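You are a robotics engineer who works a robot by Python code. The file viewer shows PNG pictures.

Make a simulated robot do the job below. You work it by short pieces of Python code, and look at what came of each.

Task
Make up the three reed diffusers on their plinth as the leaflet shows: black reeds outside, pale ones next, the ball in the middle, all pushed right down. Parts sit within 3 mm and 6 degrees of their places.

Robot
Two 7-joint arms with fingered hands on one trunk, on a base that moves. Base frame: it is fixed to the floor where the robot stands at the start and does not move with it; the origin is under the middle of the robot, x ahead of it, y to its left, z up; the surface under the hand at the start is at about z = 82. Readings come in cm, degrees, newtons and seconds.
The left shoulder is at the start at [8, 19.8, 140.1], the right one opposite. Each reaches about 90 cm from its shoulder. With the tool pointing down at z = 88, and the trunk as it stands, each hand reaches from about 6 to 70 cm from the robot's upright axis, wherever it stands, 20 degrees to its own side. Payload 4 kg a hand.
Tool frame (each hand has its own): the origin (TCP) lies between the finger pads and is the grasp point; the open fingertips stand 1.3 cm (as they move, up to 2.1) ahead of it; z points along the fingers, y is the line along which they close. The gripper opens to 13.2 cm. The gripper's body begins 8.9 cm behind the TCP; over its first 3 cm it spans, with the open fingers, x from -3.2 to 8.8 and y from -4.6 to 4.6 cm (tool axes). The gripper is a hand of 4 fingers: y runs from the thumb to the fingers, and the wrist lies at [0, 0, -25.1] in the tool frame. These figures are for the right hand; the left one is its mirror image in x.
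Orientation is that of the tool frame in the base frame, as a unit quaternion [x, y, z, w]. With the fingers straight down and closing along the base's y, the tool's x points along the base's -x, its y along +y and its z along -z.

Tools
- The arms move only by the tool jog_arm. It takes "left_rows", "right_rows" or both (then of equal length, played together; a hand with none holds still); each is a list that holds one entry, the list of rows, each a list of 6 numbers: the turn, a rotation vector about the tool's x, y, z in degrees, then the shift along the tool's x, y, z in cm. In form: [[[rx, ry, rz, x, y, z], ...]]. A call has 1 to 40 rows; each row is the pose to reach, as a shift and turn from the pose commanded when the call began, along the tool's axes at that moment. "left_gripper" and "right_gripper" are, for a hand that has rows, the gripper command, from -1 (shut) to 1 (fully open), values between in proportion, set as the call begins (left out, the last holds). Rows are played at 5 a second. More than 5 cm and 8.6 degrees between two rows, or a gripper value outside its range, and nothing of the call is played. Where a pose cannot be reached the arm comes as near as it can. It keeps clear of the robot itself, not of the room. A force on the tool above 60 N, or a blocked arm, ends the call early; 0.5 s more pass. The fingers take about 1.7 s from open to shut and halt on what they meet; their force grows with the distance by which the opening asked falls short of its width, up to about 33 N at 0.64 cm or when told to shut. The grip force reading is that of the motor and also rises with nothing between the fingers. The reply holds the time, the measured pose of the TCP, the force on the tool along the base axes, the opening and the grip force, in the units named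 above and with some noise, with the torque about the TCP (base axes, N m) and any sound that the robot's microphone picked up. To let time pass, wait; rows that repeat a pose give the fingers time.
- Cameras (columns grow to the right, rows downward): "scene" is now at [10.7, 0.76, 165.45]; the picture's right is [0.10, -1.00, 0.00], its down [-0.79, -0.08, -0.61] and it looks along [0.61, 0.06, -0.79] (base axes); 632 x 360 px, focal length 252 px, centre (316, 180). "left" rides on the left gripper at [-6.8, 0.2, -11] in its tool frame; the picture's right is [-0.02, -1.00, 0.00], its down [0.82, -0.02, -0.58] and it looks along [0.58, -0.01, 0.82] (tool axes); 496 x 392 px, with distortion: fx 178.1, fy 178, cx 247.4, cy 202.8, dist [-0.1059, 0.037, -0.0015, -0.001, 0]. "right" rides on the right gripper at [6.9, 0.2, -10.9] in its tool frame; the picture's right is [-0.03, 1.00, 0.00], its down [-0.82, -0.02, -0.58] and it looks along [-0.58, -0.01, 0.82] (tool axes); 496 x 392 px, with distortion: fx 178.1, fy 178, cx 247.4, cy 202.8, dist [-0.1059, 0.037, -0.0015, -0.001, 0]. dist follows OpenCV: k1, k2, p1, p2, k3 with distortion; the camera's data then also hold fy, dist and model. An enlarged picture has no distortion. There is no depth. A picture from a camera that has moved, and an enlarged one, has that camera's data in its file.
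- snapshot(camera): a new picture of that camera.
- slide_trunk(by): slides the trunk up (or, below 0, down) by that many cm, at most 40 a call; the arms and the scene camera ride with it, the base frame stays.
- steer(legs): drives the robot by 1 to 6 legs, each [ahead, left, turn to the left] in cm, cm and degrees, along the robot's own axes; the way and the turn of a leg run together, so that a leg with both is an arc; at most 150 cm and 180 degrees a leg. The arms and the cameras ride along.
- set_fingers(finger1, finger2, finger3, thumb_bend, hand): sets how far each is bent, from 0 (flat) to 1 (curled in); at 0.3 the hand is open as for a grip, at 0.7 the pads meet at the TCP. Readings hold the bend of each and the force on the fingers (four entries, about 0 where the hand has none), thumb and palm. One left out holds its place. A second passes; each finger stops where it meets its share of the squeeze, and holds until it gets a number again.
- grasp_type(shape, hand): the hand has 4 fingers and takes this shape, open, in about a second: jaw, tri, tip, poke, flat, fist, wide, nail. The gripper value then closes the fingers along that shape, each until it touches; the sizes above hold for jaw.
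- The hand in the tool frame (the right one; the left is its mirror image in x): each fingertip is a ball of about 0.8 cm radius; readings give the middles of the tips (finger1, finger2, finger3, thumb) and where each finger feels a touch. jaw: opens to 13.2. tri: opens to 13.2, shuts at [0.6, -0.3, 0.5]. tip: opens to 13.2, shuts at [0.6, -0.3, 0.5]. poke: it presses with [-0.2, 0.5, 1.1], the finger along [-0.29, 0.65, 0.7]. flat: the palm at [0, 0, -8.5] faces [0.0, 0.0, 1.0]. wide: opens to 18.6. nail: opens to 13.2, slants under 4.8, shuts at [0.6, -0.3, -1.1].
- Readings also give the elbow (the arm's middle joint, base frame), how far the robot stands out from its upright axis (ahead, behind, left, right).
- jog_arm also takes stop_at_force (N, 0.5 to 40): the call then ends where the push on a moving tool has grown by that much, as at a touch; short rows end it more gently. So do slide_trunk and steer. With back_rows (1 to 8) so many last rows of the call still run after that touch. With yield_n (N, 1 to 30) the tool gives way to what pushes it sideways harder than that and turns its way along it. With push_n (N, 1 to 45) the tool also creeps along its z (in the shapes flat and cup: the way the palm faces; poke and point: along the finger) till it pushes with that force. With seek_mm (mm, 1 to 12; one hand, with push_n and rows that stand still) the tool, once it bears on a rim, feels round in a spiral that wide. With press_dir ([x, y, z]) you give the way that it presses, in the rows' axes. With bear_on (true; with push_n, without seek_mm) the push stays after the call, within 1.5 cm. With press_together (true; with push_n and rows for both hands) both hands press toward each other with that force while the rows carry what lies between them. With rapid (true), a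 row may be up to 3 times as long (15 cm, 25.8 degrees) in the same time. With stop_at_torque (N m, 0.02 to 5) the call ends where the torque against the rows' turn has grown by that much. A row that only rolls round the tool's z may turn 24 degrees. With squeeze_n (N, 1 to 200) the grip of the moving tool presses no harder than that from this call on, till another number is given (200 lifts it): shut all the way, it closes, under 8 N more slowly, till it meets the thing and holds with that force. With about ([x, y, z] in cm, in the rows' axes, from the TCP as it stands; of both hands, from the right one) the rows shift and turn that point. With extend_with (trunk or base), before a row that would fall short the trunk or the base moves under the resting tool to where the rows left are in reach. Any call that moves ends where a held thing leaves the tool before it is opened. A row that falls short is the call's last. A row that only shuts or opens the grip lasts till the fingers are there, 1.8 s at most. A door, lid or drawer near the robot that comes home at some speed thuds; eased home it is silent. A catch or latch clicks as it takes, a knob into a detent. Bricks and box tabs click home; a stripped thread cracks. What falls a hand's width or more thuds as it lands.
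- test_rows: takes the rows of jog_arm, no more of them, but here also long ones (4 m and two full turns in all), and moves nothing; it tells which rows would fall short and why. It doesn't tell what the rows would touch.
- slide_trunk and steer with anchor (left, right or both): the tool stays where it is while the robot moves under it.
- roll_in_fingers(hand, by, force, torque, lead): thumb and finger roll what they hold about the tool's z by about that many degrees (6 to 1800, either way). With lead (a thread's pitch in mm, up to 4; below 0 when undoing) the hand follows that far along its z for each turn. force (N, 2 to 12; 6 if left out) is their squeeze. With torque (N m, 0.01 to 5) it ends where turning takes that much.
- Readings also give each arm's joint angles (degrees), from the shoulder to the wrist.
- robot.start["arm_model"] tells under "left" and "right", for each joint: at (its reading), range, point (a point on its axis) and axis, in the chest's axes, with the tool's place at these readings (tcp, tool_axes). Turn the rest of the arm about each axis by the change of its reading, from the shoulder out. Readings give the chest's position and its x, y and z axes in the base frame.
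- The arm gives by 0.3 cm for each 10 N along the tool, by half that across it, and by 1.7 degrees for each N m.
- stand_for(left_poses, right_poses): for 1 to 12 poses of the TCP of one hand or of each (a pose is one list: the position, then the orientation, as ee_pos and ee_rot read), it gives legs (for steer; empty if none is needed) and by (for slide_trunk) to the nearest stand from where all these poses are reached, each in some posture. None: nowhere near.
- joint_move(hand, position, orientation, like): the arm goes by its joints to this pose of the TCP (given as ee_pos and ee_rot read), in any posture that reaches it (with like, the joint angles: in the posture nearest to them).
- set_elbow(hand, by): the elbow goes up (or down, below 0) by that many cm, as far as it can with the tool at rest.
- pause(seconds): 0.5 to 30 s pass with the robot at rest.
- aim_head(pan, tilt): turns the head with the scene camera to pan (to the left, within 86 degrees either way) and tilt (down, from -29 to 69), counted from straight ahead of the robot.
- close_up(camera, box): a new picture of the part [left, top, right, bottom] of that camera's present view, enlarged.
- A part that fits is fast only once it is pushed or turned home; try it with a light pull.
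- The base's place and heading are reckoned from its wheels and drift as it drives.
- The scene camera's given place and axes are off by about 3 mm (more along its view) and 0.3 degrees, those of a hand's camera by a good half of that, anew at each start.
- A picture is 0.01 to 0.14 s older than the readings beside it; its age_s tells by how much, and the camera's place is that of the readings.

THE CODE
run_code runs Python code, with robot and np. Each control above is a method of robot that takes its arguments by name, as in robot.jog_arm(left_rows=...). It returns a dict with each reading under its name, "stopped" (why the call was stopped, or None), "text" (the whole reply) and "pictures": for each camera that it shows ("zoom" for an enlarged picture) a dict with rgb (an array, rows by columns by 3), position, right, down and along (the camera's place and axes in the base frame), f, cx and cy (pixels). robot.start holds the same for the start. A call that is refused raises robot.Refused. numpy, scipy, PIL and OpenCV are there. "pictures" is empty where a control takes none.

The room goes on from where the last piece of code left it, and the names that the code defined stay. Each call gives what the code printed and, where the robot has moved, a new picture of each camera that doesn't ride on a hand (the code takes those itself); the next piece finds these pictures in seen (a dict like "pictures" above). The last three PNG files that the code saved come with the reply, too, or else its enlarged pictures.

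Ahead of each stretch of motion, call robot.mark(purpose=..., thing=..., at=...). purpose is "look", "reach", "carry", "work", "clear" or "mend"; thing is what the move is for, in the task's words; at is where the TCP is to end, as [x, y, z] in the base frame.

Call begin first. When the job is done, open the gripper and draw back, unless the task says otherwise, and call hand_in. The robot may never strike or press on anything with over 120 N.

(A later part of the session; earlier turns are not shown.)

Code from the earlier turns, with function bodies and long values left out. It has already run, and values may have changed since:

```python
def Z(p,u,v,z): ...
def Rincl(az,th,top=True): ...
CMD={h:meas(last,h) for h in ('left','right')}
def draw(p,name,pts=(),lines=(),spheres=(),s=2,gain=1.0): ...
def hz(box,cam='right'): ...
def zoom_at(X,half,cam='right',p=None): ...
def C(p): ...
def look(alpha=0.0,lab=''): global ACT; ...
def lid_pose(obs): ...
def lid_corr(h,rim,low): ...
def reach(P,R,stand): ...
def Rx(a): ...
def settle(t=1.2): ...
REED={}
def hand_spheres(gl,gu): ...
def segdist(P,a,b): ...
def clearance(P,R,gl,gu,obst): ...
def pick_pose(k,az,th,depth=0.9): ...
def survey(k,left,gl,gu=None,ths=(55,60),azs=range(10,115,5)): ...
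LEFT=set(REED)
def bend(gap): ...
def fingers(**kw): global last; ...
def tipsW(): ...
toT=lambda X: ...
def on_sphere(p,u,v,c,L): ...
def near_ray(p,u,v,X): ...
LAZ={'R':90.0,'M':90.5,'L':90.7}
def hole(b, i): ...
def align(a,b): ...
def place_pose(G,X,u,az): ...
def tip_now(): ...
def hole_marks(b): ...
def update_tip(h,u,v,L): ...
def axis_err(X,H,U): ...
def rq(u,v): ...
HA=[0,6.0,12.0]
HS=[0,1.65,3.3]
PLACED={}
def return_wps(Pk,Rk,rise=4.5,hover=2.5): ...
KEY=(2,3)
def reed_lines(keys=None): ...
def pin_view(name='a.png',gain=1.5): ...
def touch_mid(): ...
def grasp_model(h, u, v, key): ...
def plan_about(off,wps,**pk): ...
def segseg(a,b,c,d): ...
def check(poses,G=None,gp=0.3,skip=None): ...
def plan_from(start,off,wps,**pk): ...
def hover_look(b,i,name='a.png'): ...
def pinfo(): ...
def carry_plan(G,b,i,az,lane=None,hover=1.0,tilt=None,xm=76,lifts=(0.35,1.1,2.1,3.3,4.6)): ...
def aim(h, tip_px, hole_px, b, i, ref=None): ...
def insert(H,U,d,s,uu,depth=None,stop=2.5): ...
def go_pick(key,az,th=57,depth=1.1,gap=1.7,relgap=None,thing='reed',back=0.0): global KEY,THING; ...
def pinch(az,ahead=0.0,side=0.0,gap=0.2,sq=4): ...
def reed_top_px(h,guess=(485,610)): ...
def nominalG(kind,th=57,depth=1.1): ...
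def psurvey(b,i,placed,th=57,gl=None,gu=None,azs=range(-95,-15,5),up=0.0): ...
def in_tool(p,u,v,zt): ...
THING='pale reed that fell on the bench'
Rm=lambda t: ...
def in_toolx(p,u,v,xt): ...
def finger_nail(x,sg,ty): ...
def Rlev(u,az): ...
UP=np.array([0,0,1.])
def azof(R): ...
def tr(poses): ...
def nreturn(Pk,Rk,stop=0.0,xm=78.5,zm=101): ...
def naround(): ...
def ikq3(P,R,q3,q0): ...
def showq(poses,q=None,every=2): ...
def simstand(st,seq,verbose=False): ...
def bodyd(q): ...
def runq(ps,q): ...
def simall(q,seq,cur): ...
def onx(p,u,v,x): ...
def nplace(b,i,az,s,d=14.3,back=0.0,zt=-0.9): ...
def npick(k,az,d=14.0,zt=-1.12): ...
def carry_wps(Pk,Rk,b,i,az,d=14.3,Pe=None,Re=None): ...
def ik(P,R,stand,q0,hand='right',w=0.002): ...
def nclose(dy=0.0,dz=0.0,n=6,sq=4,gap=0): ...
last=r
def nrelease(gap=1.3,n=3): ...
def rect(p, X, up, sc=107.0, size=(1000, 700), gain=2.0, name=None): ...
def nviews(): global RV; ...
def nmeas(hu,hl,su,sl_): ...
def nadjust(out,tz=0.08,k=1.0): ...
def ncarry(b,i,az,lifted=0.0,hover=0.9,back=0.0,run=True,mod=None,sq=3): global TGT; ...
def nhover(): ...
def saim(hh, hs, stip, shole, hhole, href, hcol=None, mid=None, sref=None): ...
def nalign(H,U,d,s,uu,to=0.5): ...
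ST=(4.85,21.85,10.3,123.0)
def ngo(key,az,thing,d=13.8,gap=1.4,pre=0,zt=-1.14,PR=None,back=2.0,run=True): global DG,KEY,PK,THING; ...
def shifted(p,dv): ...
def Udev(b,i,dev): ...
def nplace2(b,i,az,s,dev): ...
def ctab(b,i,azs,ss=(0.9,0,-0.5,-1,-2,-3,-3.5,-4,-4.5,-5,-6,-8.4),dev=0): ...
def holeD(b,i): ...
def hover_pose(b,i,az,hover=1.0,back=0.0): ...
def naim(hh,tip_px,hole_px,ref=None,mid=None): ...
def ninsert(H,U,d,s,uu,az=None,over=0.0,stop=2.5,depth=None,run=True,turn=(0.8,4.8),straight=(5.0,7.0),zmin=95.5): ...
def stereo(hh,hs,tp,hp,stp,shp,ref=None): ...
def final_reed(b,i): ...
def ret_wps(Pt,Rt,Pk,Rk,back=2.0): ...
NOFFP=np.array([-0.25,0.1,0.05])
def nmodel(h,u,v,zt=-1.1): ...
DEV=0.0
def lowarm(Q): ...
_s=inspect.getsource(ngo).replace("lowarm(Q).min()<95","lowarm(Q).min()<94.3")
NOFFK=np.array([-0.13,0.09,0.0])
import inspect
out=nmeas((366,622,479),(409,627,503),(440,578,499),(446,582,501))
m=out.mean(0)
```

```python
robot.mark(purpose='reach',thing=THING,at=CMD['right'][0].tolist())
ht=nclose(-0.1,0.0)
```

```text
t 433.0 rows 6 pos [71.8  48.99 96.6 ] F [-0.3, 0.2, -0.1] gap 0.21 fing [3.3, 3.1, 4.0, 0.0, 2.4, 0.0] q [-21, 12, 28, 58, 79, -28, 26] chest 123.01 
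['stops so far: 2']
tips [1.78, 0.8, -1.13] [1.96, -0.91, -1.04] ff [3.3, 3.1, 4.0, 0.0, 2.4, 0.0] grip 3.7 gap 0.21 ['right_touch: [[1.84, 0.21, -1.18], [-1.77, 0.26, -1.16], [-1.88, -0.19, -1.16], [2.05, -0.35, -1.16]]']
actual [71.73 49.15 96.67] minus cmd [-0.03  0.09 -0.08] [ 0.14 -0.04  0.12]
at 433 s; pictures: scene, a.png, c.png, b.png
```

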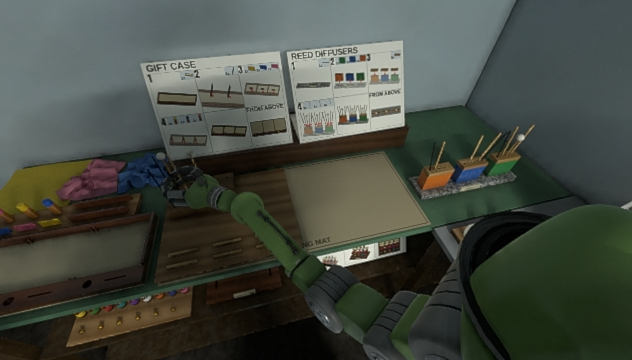

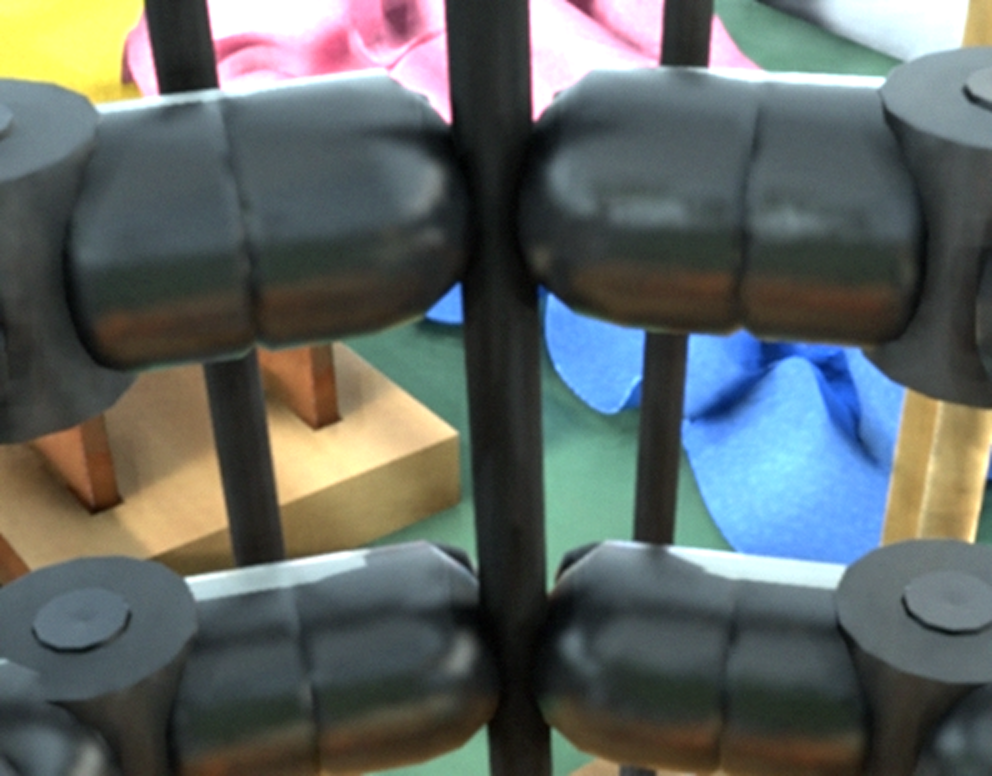

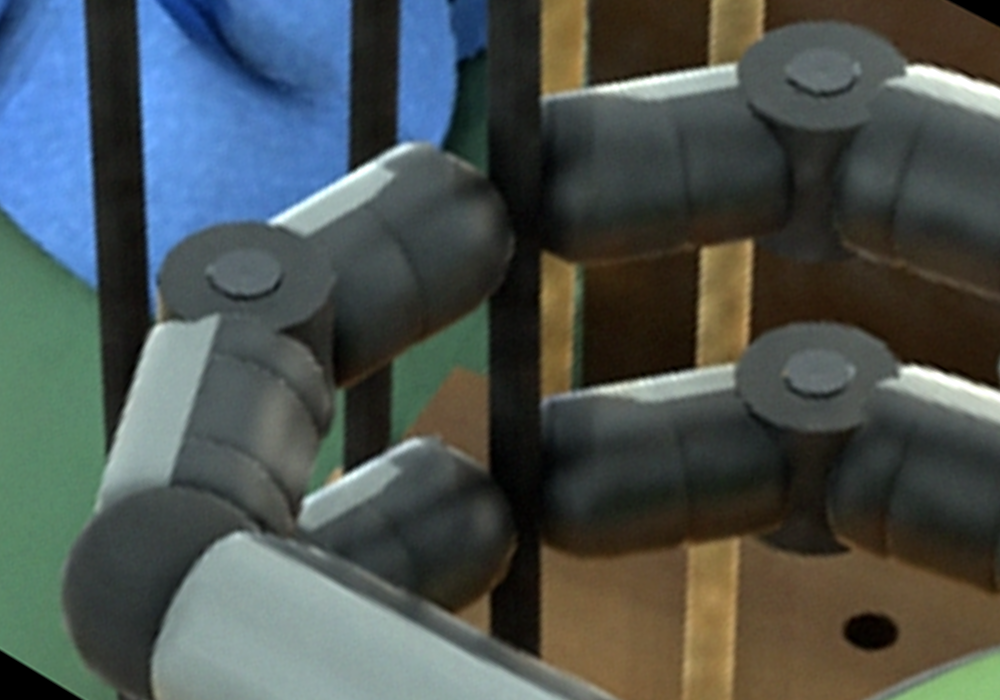

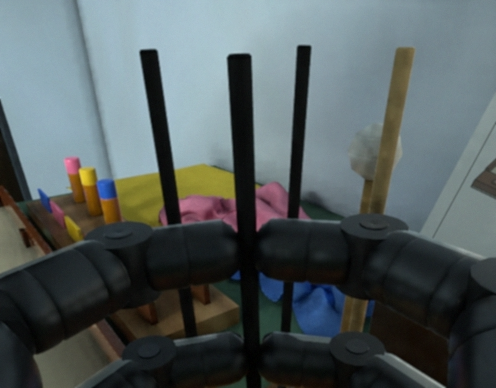

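```python
G=nmodel(ht,2*239.5,2*55,-1.12)
for dv in (0,2.5):
    ctab('M',2,[-50,-45,-40,-35,-30,-25],dev=dv)
q=np.array(last['right_joint angles'])
for az in (-40,-33,-28):
    DEV=0
    ps=ncarry('M',2,az,hover=0.8,run=False)
    Q,e,bd=runq(ps,q)
    pp=[nplace2('M',2,az,s,0) for s in (0,-2,-3,-4,-5,-6,-8.3)]
    Q2,e2,bd2=runq(pp,Q[-1]); print(az,np.round(lowarm(Q2),1),round(bd2,1),round(e2,2))
```

```text
top [ 6.07 -0.11 -1.12] tip [-13.68  -0.02  -1.12]
   -50 0 [1.25, 1.17, 1.07, 1.03, 0.96, 0.89, 0.85, 0.81, 0.77, 0.73, 0.65, 0.47]
   -45 0 [1.5, 1.07, 0.97, 0.93, 0.85, 0.78, 0.74, 0.71, 0.67, 0.63, 0.56, 0.39]
   -40 0 [1.4, 0.95, 0.84, 0.8, 0.74, 0.67, 0.64, 0.6, 0.57, 0.53, 0.46, 0.29]
   -35 0 [1.29, 0.82, 0.7, 0.67, 0.6, 0.54, 0.5, 0.47, 0.44, 0.41, 0.35, 0.19]
   -30 0 [1.17, 0.67, 0.54, 0.51, 0.45, 0.39, 0.37, 0.34, 0.31, 0.27, 0.21, 0.08]
   -25 0 [1.05, 0.51, 0.37, 0.34, 0.29, 0.23, 0.2, 0.18, 0.15, 0.13, 0.08, -0.06]
   -50 2.5 [1.15, 0.69, 0.59, 0.57, 0.53, 0.5, 0.48, 0.46, 0.44, 0.42, 0.39, 0.3]
   -45 2.5 [1.09, 0.61, 0.51, 0.49, 0.46, 0.42, 0.4, 0.38, 0.36, 0.34, 0.31, 0.22]
   -40 2.5 [1.01, 0.51, 0.4, 0.38, 0.35, 0.32, 0.3, 0.28, 0.27, 0.25, 0.22, 0.14]
   -35 2.5 [0.94, 0.41, 0.3, 0.28, 0.25, 0.21, 0.2, 0.18, 0.16, 0.15, 0.11, 0.04]
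   -30 2.5 [0.85, 0.29, 0.16, 0.15, 0.12, 0.09, 0.08, 0.07, 0.05, 0.04, 0.01, -0.07]
   -25 2.5 [0.77, 0.17, 0.03, 0.01, -0.01, -0.04, -0.05, -0.07, -0.08, -0.09, -0.12, -0.17]
33 rows; hand (np.float64(0.39), 28, "(('L', 1), 'palm')") reed (np.float64(1.13), 32, "('M', 1)") every row is in reach
body 13.7 err 0.0 [ 55 -13  53  69  25 -14  64]
NOT RUN
-40 [102.3 100.5  99.6  98.6  97.5  96.5  94.1] 13.8 0.01
32 rows; hand (np.float64(0.66), 27, "(('L', 1), 'palm')") reed (np.float64(1.13), 31, "('M', 1)") every row is in reach
body 14.3 err 0.0 [ 59  -9  46  74  54 -24  43]
NOT RUN
-33 [101.9  99.8  99.2  98.5  97.5  96.6  94.3] 15.1 0.0
32 rows; hand (np.float64(0.81), 31, "(('M', 1), 'up1_0')") reed (np.float64(1.13), 31, "('M', 1)") every row is in reach
body 14.3 err 0.0 [ 61  -6  44  74  65 -32  36]
NOT RUN
-28 [101.1  99.9  99.3  98.2  97.2  96.2  94.2] 15.7 0.0
at 433 s; pictures: scene
```

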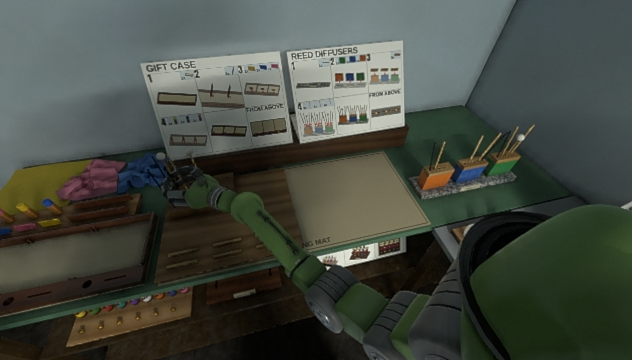

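```python
DEV=0
res=ncarry('M',2,-36,hover=0.8,sq=4)
```

```text
32 rows; hand (np.float64(0.53), 27, "(('L', 1), 'palm')") reed (np.float64(1.13), 31, "('M', 1)") every row is in reach
body 14.3 err 0.0 [ 57 -10  49  72  44 -20  49]
t 440.7 rows 33 pos [ 63.56 -39.75 106.14] F [0.5, 0.3, 0.1] gap 0.2 fing [2.2, 3.7, 3.6, 0.0, 2.1, 0.0] q [57, -11, 49, 72, 44, -20, 49] chest 123.05 
['stops so far: 2']
tips [1.78, 0.8, -1.13] [1.94, -1.09, -1.09] ff [2.2, 3.7, 3.6, 0.0, 2.1, 0.0] grip 3.8 gap 0.2 ['right_touch: [[1.77, 0.1, -1.07], [-1.88, 0.28, -1.23], [-1.83, -0.19, -1.24], [1.94, -0.27, -1.06]]']
actual [ 63.58 -39.8  106.18] minus cmd [-0.17  0.21  0.07] [-0.1   0.01 -0.09]
at 441 s; pictures: scene, a.png, b.png, c.png
```

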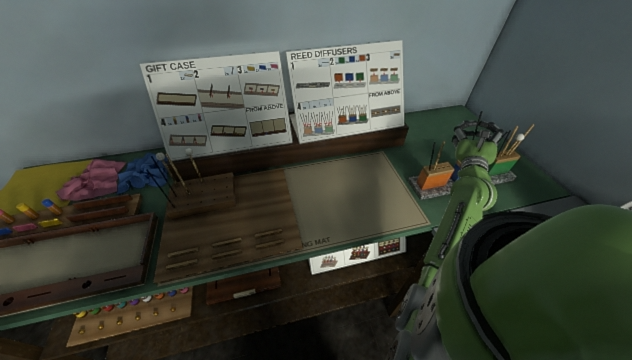

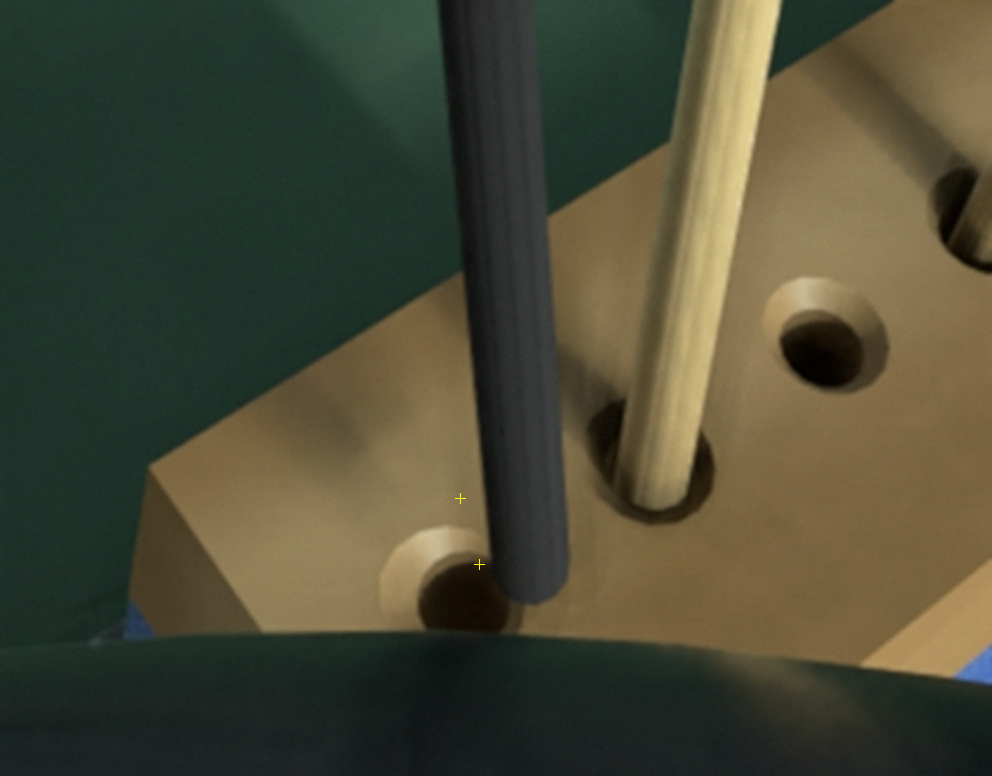

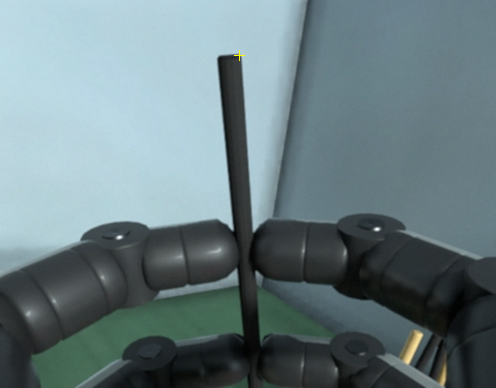

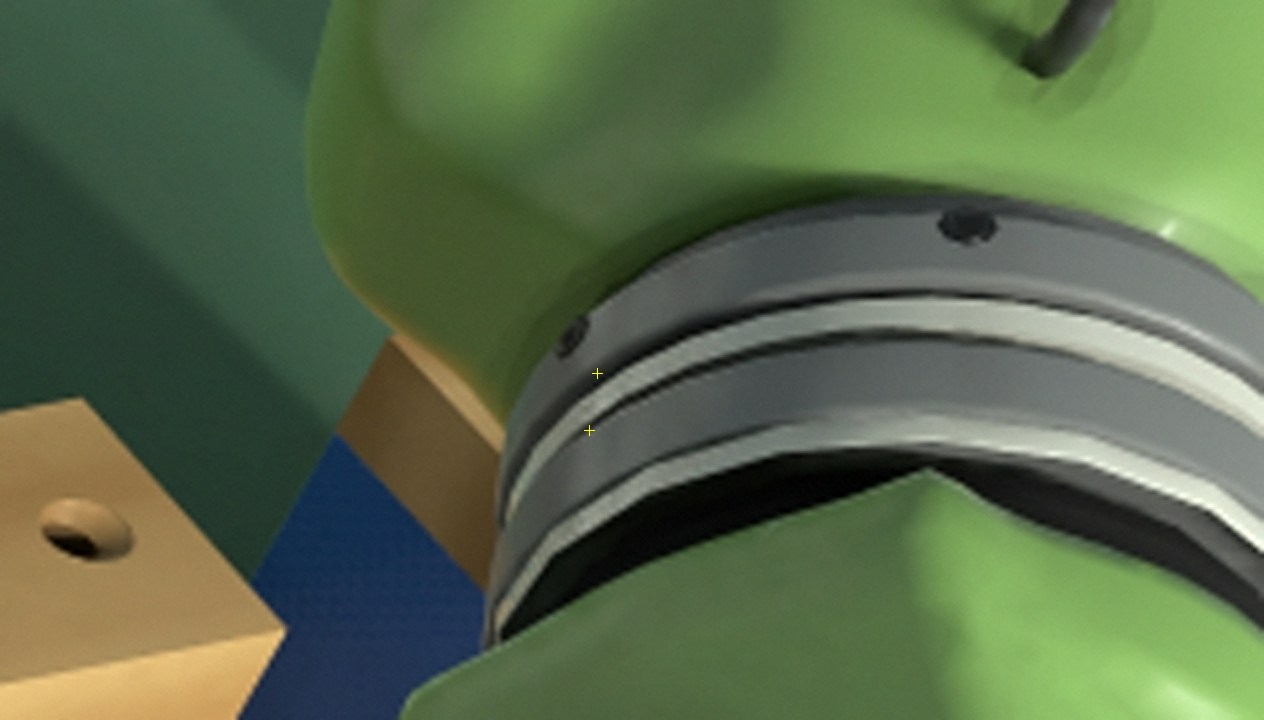

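```python
hh,ht,hs=res
G0=dict(G)
H,U,d,s,uu=naim(hh,(531,581),(826,334),ref=0,mid=-1.15)
G.update(G0)
H,U,d,s,uu=naim(hh,(531,581),(451,590),mid=-1.15)
print('top seen',in_toolx(ht,2*229.5,2*56,G['top'][0]),G['top'])
```

```text
lid [ 62.65 -45.34  91.85] tip in tool [-13.67   0.41  -1.63] corr [ 0.54  0.11 -0.02] tool [-0.   -0.41  0.36] height 0.81 angle off [ 0.41 -2.7   0.57]
lid [ 62.67 -45.38  91.85] tip in tool [-13.67   0.41  -1.63] corr [ 0.56  0.08 -0.02] tool [-0.  -0.4  0.4] height 0.82 angle off [ 0.41 -2.7   0.57]
top seen [ 6.06 -0.31 -0.95] [ 6.06 -0.33 -0.94]
at 441 s; pictures: none, as the robot has not moved
```

```python
ht=ninsert(H,U,np.array([0.55,0.095,-0.02]),0.81,uu,az=-38,over=0,zmin=94.5)
```

```text
cut at depth 6.5
19 rows; hand (np.float64(0.16), 18, "(('M', 1), 'up1_0')") reed (9,) every row is in reach
body 14.7 err 0.0 low 95.0
t 442.7 rows 19 pos [ 63.56 -40.05 105.29] F [-0.6, -0.2, -0.2] gap 0.2 fing [2.9, 2.8, 2.6, 0.0, 3.1, 0.1] q [57, -8, 43, 75, 52, -17, 42] chest 123.05 STOP stopped in row 8 (right hand): the force on the tool changed by as much as was asked; the 
['stops so far: 2']
actual [ 63.53 -40.01 105.34] minus cmd [-0.11  0.16 -0.01] [-0.02  0.19 -0.14]
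tip now [ 62.65 -42.09  91.76] top [ 62.68 -38.01 111.08]
tips [1.78, 0.8, -1.13] [1.89, -0.89, -1.11] ff [2.9, 2.8, 2.6, 0.0, 3.1, 0.1] grip 4.7 gap 0.2 ['right_touch: [[1.75, 0.19, -1.24], [-1.89, 0.3, -1.21], [-1.82, -0.17, -1.24], [1.87, -0.32, -1.2]]']
at 443 s; pictures: scene, b.png, a.png
```

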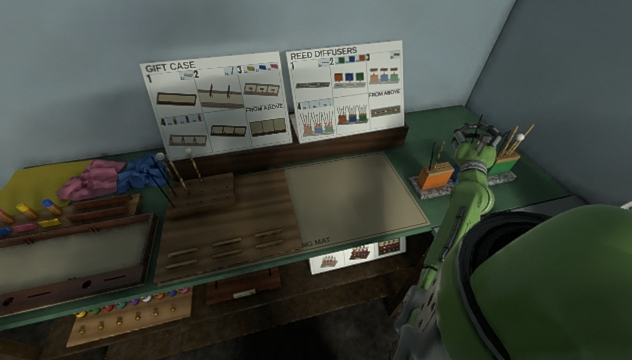

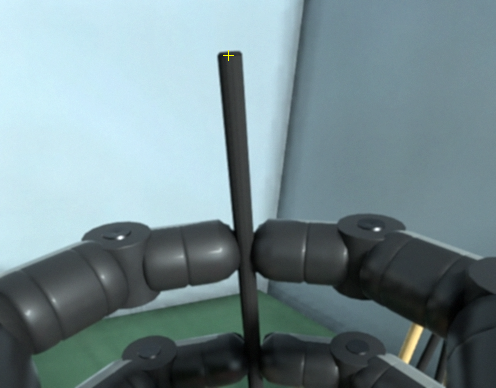

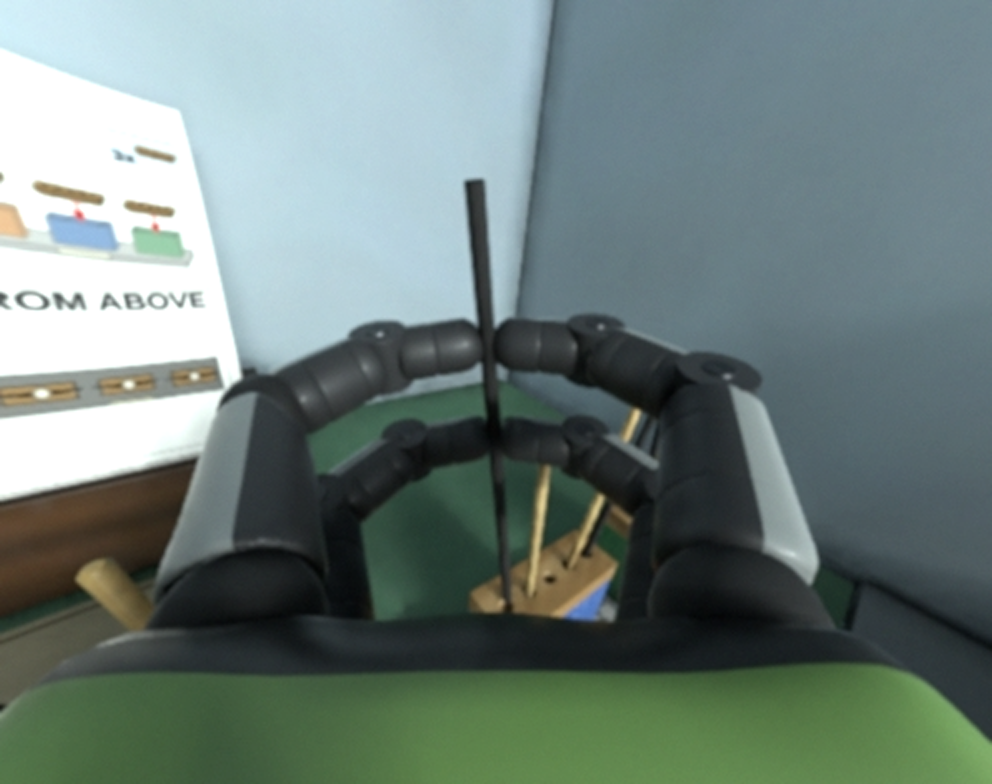

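```python
print(last['stopped'])
hh=hz([226,272,278,313]); draw(C(hh),'a.png',gain=1.4,pts=[tip_now(),H])
h2=hz([190,150,320,253]); draw(C(h2),'b.png',gain=1.6)
hs=zoom_at(H+[0,0,6],40,'scene'); draw(C(hs),'c.png',gain=1.5,pts=[tip_now(),H])
```

```text
stopped in row 8 (right hand): the force on the tool changed by as much as was asked; the commanded pose now lies on the row's line, as far along as the tool got
at 443 s; pictures: a.png, b.png, c.png
```

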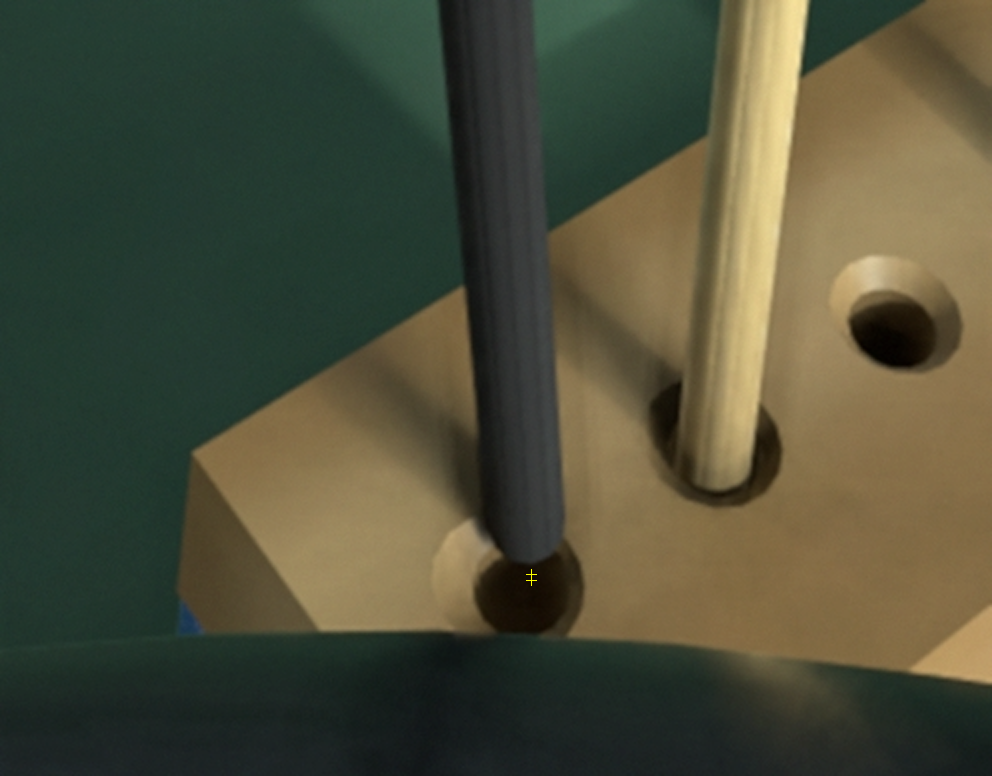

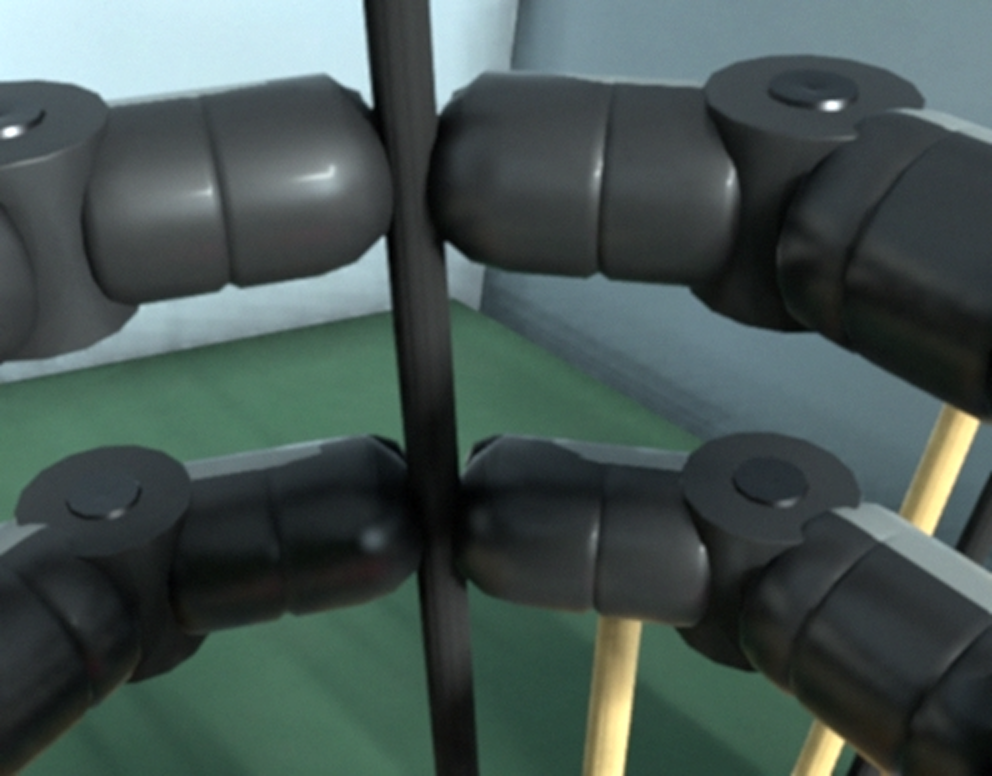

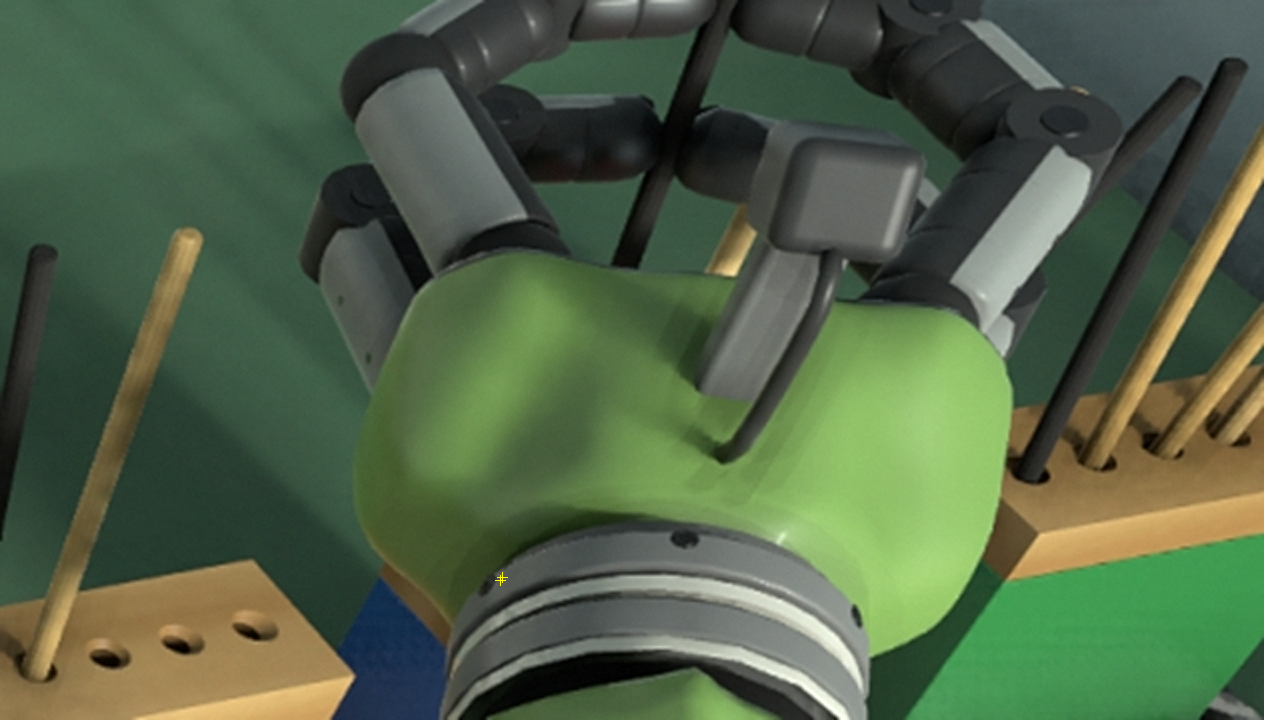

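```python
G['tip']=G['tip']+np.array([0.08,0,0])
H,U,d,s,uu=naim(hh,(524,538),(507,582),mid=-1.22)
print(in_toolx(ht,2*230.5,2*52,G['top'][0]),G['top'])
print(Z(C(hh),895,314,91.85))
```

```text
lid [ 62.71 -45.36  91.85] tip in tool [-13.59   0.37  -1.41] corr [-0.16  0.12 -0.03] tool [ 0.01 -0.   -0.2 ] height -0.01 angle off [ 0.55  0.85 -0.18]
[ 6.14 -0.26 -1.57] [ 6.14 -0.31 -1.14]
[ 62.71 -45.34  91.85]
at 443 s; pictures: none, as the robot has not moved
```

```python
a=Z(C(hh),524,538,91.85); b_=Z(C(hh),507,582,91.85); c_=Z(C(hh),521,596,91.55); print(a,b_,c_,b_-a,c_-a,H,HS,HA,LAZ)
print(Z(C(hh),432,580,91.85),Z(C(hh),583,584,91.85))
```

```text
[ 62.85 -42.19  91.85] [ 62.68 -41.92  91.85] [ 62.7  -42.09  91.55] [-0.16  0.27  0.  ] [-0.15  0.1  -0.3 ] [ 62.68 -42.06  91.85] [0, 1.65, 3.3] [0, 6.0, 12.0] {'R': 90.0, 'M': 90.5, 'L': 90.7}
[ 62.95 -41.54  91.85] [ 62.42 -42.31  91.85]
at 443 s; pictures: none, as the robot has not moved
```

```python
ht=ninsert(H,U,np.array([-0.16,0.17,0.0])+U*0.2,0.2,uu,az=-38,over=0,zmin=94.5)
```

```text
cut at depth 6.9
18 rows; hand (np.float64(0.16), 17, "(('M', 1), 'up1_0')") reed (9,) every row is in reach
body 14.8 err 0.0 low 94.9
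t 446.9 rows 18 pos [ 63.41 -41.45  98.55] F [0.4, 0.3, -0.3] gap 0.21 fing [2.6, 3.3, 3.5, 0.0, 2.6, 0.0] q [58, 4, 16, 83, 72, -12, 18] chest 123.05 
['stops so far: 2']
actual [ 63.32 -41.42  98.51] minus cmd [-0.35  0.2   0.04] [-0.16 -0.23  0.08]
tip now [ 62.56 -43.47  85.01] top [ 62.37 -39.31 104.32]
tips [1.78, 0.8, -1.13] [1.89, -0.89, -1.11] ff [2.6, 3.3, 3.5, 0.0, 2.6, 0.0] grip 3.9 gap 0.21 ['right_touch: [[1.81, 0.22, -1.27], [-1.9, 0.3, -1.2], [-1.85, -0.22, -1.27], [1.93, -0.29, -1.17]]']
at 447 s; pictures: scene, b.png, a.png
```

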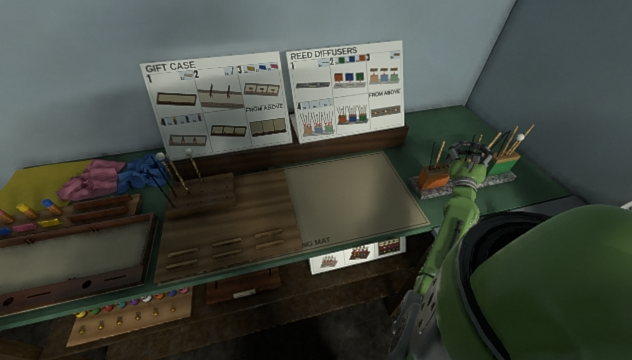

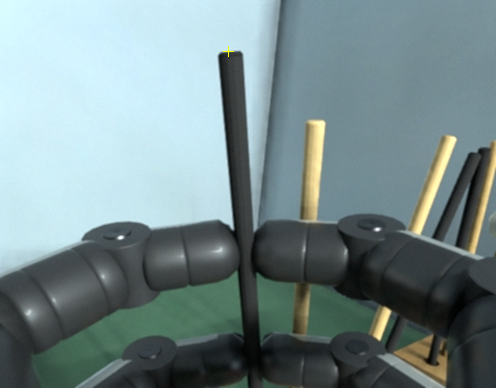

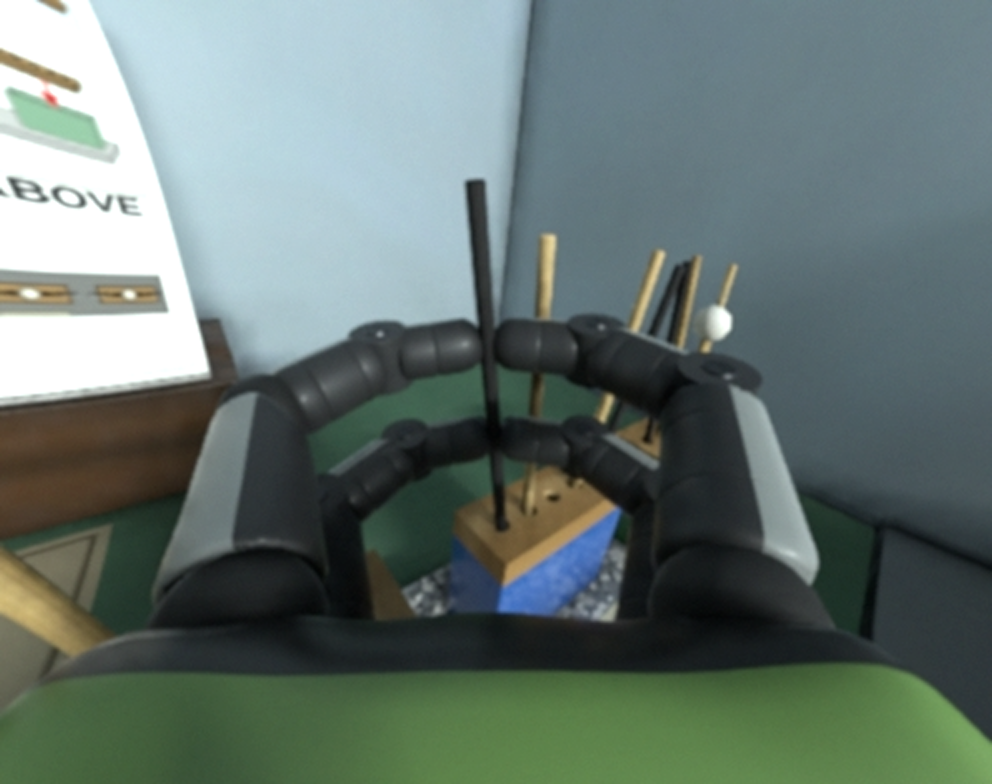

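```python
PLACED[('M',2)]=final_reed('M',2)
P,R=ACT
ob={k:v for k,v in PLACED.items() if k!=('M',2)}
for gp in (0.25,0.8,1.0,1.3,1.6): print(gp,clearance(P,R,gp,gp,ob))
hs=hz([130,110,300,207],'scene'); draw(C(hs),'a.png',gain=1.6)
print('level grip on stick')
H,U=hole('M',0)
for az in (-85,-75,-70,-65,-60,-55,-50,-45,-40,-30,-20,0):
    R=Rlev(UP,az); print(az,[float(clearance(H+UP*(s+12.3)+R[:,2]*1.12,R,0.25,0.25,PLACED)[0]) for s in (0.8,0,-1,-2,-3,-4,-5,-6,-7,-8.1)])
print('pitched grip on ball')
for th in (25,35,45,55):
  for az in (-88,-80,-70,-60):
    R=Rincl(az,th,True); print(th,az,[float(clearance(H+UP*(s+15.95)-R@np.array([-1.8,0,-1.1]),R,2.1,2.1,PLACED)[0]) for s in (0.8,0,-1,-2,-3,-4,-5,-6,-7,-8.1)])
```

```text
0.25 (np.float64(0.51), ('M', 1), 'up1_0')
0.8 (np.float64(0.45), ('M', 1), 'up1_0')
1.0 (np.float64(0.43), ('M', 1), 'up1_0')
1.3 (np.float64(0.41), ('M', 1), 'up1_0')
1.6 (np.float64(0.4), ('M', 1), 'up1_0')
level grip on stick
-85 [1.18, 1.17, 1.17, 1.18, 1.19, 1.24, 1.36, 1.24, 1.12, 0.98]
-75 [1.16, 1.2, 1.32, 1.32, 1.15, 1.07, 0.95, 0.83, 0.71, 0.57]
-70 [0.72, 0.79, 0.94, 0.92, 0.72, 0.85, 1.0, 0.95, 0.83, 0.7]
-65 [0.36, 0.44, 0.57, 0.59, 0.36, 0.49, 0.63, 0.78, 0.8, 0.7]
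-60 [-0.02, 0.06, 0.23, 0.26, -0.03, 0.13, 0.31, 0.5, 0.64, 0.58]
-55 [-0.29, -0.21, -0.06, 0.05, -0.3, -0.15, 0.0, 0.18, 0.36, 0.45]
-50 [-0.63, -0.54, -0.33, -0.19, -0.65, -0.45, -0.24, -0.03, 0.14, 0.32]
-45 [-0.8, -0.74, -0.57, -0.38, -0.82, -0.68, -0.49, -0.3, -0.09, 0.04]
-40 [-1.02, -0.92, -0.7, -0.56, -1.05, -0.83, -0.61, -0.53, -0.44, -0.36]
-30 [-0.9, -0.99, -1.11, -1.06, -1.28, -1.06, -1.1, -1.15, -1.19, -1.01]
-20 [-0.71, -0.63, -0.56, -0.58, -0.69, -0.63, -0.74, -0.89, -0.92, -1.13]
0 [-0.62, -0.63, -0.67, -0.68, -0.72, -0.75, -0.75, -0.8, -0.81, -0.85]
pitched grip on ball
25 -88 [5.29, 4.65, 3.9, 3.27, 2.79, 2.53, 2.14, 1.36, 0.76, 0.3]
25 -80 [5.16, 4.5, 3.74, 3.08, 2.58, 2.3, 2.19, 1.42, 0.83, 0.38]
25 -70 [5.01, 4.33, 3.54, 2.84, 2.3, 2.0, 1.9, 1.27, 0.71, 0.52]
25 -60 [4.86, 4.16, 3.33, 2.6, 2.01, 1.67, 1.3, 0.59, 0.1, 0.12]
35 -88 [5.29, 4.65, 3.9, 3.27, 2.79, 2.53, 2.1, 1.42, 1.03, 0.33]
35 -80 [5.16, 4.5, 3.74, 3.08, 2.58, 2.3, 1.87, 1.12, 0.66, 0.39]
35 -70 [5.01, 4.33, 3.54, 2.84, 2.3, 2.0, 1.62, 0.78, 0.19, 0.09]
35 -60 [4.86, 4.16, 3.33, 2.6, 2.02, 1.68, 1.45, 0.52, -0.24, -0.39]
45 -88 [5.29, 4.65, 3.9, 3.27, 2.79, 2.47, 1.67, 1.05, 0.8, 0.77]
45 -80 [5.16, 4.5, 3.74, 3.08, 2.58, 2.27, 1.41, 0.69, 0.38, 0.36]
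45 -70 [5.01, 4.33, 3.54, 2.84, 2.3, 2.0, 1.14, 0.29, -0.15, -0.15]
45 -60 [4.86, 4.16, 3.33, 2.6, 2.02, 1.69, 0.98, 0.01, -0.69, -0.65]
55 -88 [5.29, 4.65, 3.9, 3.27, 2.79, 2.03, 1.28, 0.8, 0.72, 0.73]
55 -80 [5.16, 4.5, 3.74, 3.08, 2.58, 1.8, 0.98, 0.39, 0.3, 0.33]
55 -70 [5.01, 4.33, 3.54, 2.84, 2.3, 1.6, 0.67, -0.08, -0.2, -0.14]
55 -60 [4.86, 4.16, 3.33, 2.6, 2.02, 1.5, 0.52, -0.38, -0.57, -0.44]
at 447 s; pictures: a.png
```

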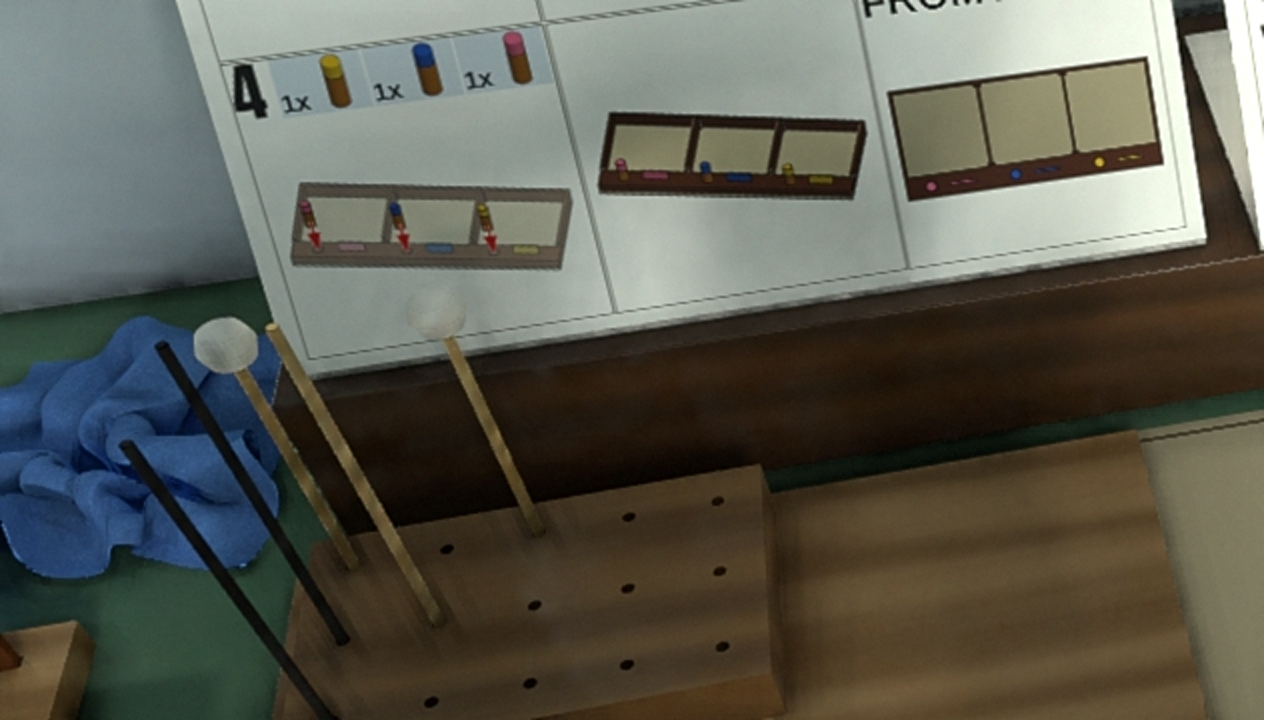

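```python
print([ (j['range']) for j in robot.start['arm_model']['right']['joints']] if 'joints' in robot.start['arm_model']['right'] else robot.start['arm_model']['right'])
q=np.array(last['right_joint angles'])
H,U=hole('M',0)
def tryseq(ps,q):
    Q,e,bd=runq(ps,q); return np.round(Q[[0,-1]]).astype(int).tolist(),round(e,2),round(bd,1),round(lowarm(Q).min(),1)
for az in (-75,-70,-65,-60):
    R=Rlev(UP,az); ps=[(H+UP*(s+12.3)+R[:,2]*1.12,R) for s in (0.8,0,-2,-4,-6)]
    print('lev',az,tryseq(ps,q))
for th in (25,35,45,55):
  for az in (-88,-80,-70):
    R=Rincl(az,th,True); ps=[(H+UP*(s+15.95)-R@np.array([-1.8,0,-1.1]),R) for s in (0.8,0,-2,-4,-6,-8.1)]
    print(th,az,tryseq(ps,q))
```

```text
{'at': [-12.4, 1.52, 47.42, 64.69, 61.91, -150.13, -15.69], 'range': [[-107.0, 107.0], [-66.0, 124.0], [-26.0, 95.0], [2.0, 147.0], [-164.0, 164.0], [-164.0, 164.0], [-172.0, 172.0]], 'point': [[7.78, -19.79, 10.02], [7.8, -19.79, 0.02], [8.26, -19.69, -16.77], [22.95, -16.46, -25.06], [33.09, -14.23, -24.43], [51.65, -10.15, -16.09], [51.66, -10.15, -23.09]], 'axis': [[0.0014, 0.0003, -1.0], [0.2147, -0.9767, 0.0], [0.2147, -0.9767, 0.0], [0.2147, -0.9767, 0.0], [0.8942, 0.1966, 0.4021], [0.8348, -0.234, -0.4983], [0.0023, 0.0001, -1.0]], 'slides': [False, False, False, False, False, False, False], 'tcp': [51.7, -10.15, -41.23], 'tool_axes': [[-1.0, -0.0001, -0.0023], [-0.0001, 1.0, 0.0001], [0.0023, 0.0001, -1.0]]}
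lev -75 ([[43, 12, 35, 63, 97, 54, -43], [43, 13, 27, 61, 88, 50, -29]], np.float64(0.0), np.float64(20.9), np.float64(98.1))
lev -70 ([[45, 7, 41, 62, 104, 46, -45], [45, 9, 31, 61, 94, 43, -30]], np.float64(0.0), np.float64(19.5), np.float64(98.1))
lev -65 ([[47, 2, 49, 59, 112, 39, -47], [47, 4, 37, 59, 100, 35, -31]], np.float64(0.0), np.float64(17.9), np.float64(98.1))
lev -60 ([[50, -5, 61, 50, 119, 30, -47], [50, -1, 46, 54, 106, 26, -31]], np.float64(0.01), np.float64(16.0), np.float64(98.1))
25 -88 ([[42, 31, 44, 45, 102, 93, -70], [42, 26, 38, 46, 103, 85, -59]], np.float64(0.0), np.float64(24.8), np.float64(108.5))
25 -80 ([[44, 24, 50, 49, 111, 87, -76], [44, 19, 44, 50, 112, 78, -65]], np.float64(0.0), np.float64(23.0), np.float64(108.3))
25 -70 ([[47, 30, 27, 76, -5, -88, 141], [47, 24, 22, 76, -12, -77, 142]], np.float64(0.0), np.float64(24.2), np.float64(105.3))
35 -88 ([[44, 37, 47, 36, 107, 100, -76], [44, 30, 42, 39, 110, 92, -66]], np.float64(0.0), np.float64(25.9), np.float64(110.9))
35 -80 ([[46, 31, 52, 40, 115, 96, -82], [46, 24, 46, 44, 118, 87, -73]], np.float64(0.0), np.float64(24.4), np.float64(110.9))
35 -70 ([[49, 34, 33, 66, 5, -100, 144], [49, 28, 28, 67, -1, -88, 143]], np.float64(0.0), np.float64(25.2), np.float64(107.7))
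45 -88 ([[46, 45, 47, 26, 113, 106, -80], [46, 37, 43, 31, 116, 98, -72]], np.float64(0.0), np.float64(27.5), np.float64(113.0))
45 -80 ([[48, 40, 51, 30, 119, 103, -87], [48, 32, 47, 35, 123, 94, -79]], np.float64(0.0), np.float64(26.2), np.float64(113.0))
45 -70 ([[50, 41, 36, 53, 14, -108, 147], [50, 33, 32, 57, 9, -98, 145]], np.float64(0.0), np.float64(26.5), np.float64(110.6))
55 -88 ([[49, 56, 43, 16, 119, 110, -82], [49, 46, 41, 21, 122, 102, -75]], np.float64(0.0), np.float64(29.5), np.float64(114.7))
55 -80 ([[50, 54, 32, 37, 17, -117, 162], [50, 45, 29, 42, 12, -107, 159]], np.float64(0.0), np.float64(29.2), np.float64(114.7))
55 -70 ([[52, 49, 37, 38, 22, -114, 151], [52, 41, 34, 43, 17, -104, 148]], np.float64(0.0), np.float64(28.3), np.float64(114.2))
at 447 s; pictures: none, as the robot has not moved
```

```python
NOFFK=np.array([-0.06,0.04,0])
print(Z(C(hs),1000,440,82),Z(C(hs),1000,297,91),Z(C(hs),1000,297,90))
ob={k:REED[k] for k in LEFT if k!=(2,2)}
for az in (45,50,55,60,65):
    P,R=npick((2,2),az,d=12.2); print(az,np.round(P,1),clearance(P,R,1.6,1.6,ob),clearance(P,R,1.6,1.6,{(2,2):REED[(2,2)]}),tryseq([(P,R)],np.array([-21,12,28,58,79,-28,26.])))
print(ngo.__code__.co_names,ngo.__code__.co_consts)
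res=ngo((2,2),55,'ball reed',gap=1.6,pre=2,d=12.2,run=False)
```

```text
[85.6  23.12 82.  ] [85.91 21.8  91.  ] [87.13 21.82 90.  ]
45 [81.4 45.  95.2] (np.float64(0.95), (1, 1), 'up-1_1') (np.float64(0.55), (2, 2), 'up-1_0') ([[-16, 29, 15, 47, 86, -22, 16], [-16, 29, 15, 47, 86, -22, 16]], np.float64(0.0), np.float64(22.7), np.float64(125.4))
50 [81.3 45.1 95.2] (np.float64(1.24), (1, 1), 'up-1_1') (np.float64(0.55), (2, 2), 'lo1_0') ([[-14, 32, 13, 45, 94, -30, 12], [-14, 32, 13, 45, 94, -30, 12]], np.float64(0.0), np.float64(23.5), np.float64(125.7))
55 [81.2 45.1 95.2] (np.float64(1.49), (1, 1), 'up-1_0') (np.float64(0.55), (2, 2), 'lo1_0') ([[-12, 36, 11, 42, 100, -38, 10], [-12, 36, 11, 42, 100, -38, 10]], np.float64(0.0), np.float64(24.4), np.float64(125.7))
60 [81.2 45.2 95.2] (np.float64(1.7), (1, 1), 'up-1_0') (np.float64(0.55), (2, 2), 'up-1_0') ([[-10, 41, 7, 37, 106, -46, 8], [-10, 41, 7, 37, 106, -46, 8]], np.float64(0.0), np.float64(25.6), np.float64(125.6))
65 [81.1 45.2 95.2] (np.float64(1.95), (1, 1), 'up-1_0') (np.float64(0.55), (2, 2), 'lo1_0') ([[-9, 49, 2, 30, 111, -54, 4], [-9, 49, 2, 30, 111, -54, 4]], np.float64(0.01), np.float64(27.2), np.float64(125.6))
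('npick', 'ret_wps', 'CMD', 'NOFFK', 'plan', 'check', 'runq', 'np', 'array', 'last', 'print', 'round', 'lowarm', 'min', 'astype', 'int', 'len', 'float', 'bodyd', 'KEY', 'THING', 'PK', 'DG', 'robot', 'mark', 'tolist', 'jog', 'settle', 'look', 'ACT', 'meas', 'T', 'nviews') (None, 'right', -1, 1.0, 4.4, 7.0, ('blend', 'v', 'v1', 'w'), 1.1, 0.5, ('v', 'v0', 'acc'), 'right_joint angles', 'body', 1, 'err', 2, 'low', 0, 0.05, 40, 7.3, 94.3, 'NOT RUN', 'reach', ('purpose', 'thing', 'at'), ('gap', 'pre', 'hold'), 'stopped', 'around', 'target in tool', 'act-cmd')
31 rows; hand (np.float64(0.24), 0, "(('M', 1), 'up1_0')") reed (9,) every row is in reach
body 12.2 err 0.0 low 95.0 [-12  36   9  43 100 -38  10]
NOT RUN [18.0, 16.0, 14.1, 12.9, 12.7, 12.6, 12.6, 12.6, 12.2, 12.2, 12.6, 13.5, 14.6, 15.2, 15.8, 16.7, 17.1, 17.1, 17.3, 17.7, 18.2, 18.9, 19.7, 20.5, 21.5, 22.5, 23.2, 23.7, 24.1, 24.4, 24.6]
at 447 s; pictures: scene
```

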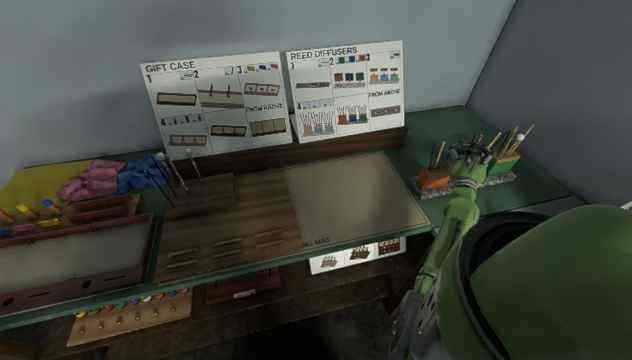

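```python
res=ngo((2,2),53,'ball reed',gap=1.6,pre=2,d=12.2)
```

```text
31 rows; hand (np.float64(0.24), 0, "(('M', 1), 'up1_0')") reed (9,) every row is in reach
body 12.2 err 0.0 low 95.0 [-13  35   9  45  97 -35  11]
t 455.3 rows 34 pos [81.32 45.16 95.09] F [-0.8, 0.2, -0.1] gap 1.49 fing [0.1, 0.0, 0.0, 0.0, 0.0, 0.1] q [-13, 34, 12, 44, 96, -35, 12] chest 122.97 
['stops so far: 2']
actual [81.33 45.18 95.2 ] minus cmd [-0.01  0.11 -0.02] [-0.22  0.14  0.04]
target in tool [ 0.08 -0.   -0.08] act-cmd [-0.01  0.1  -0.08]
at 455 s; pictures: scene, a.png, c.png
```

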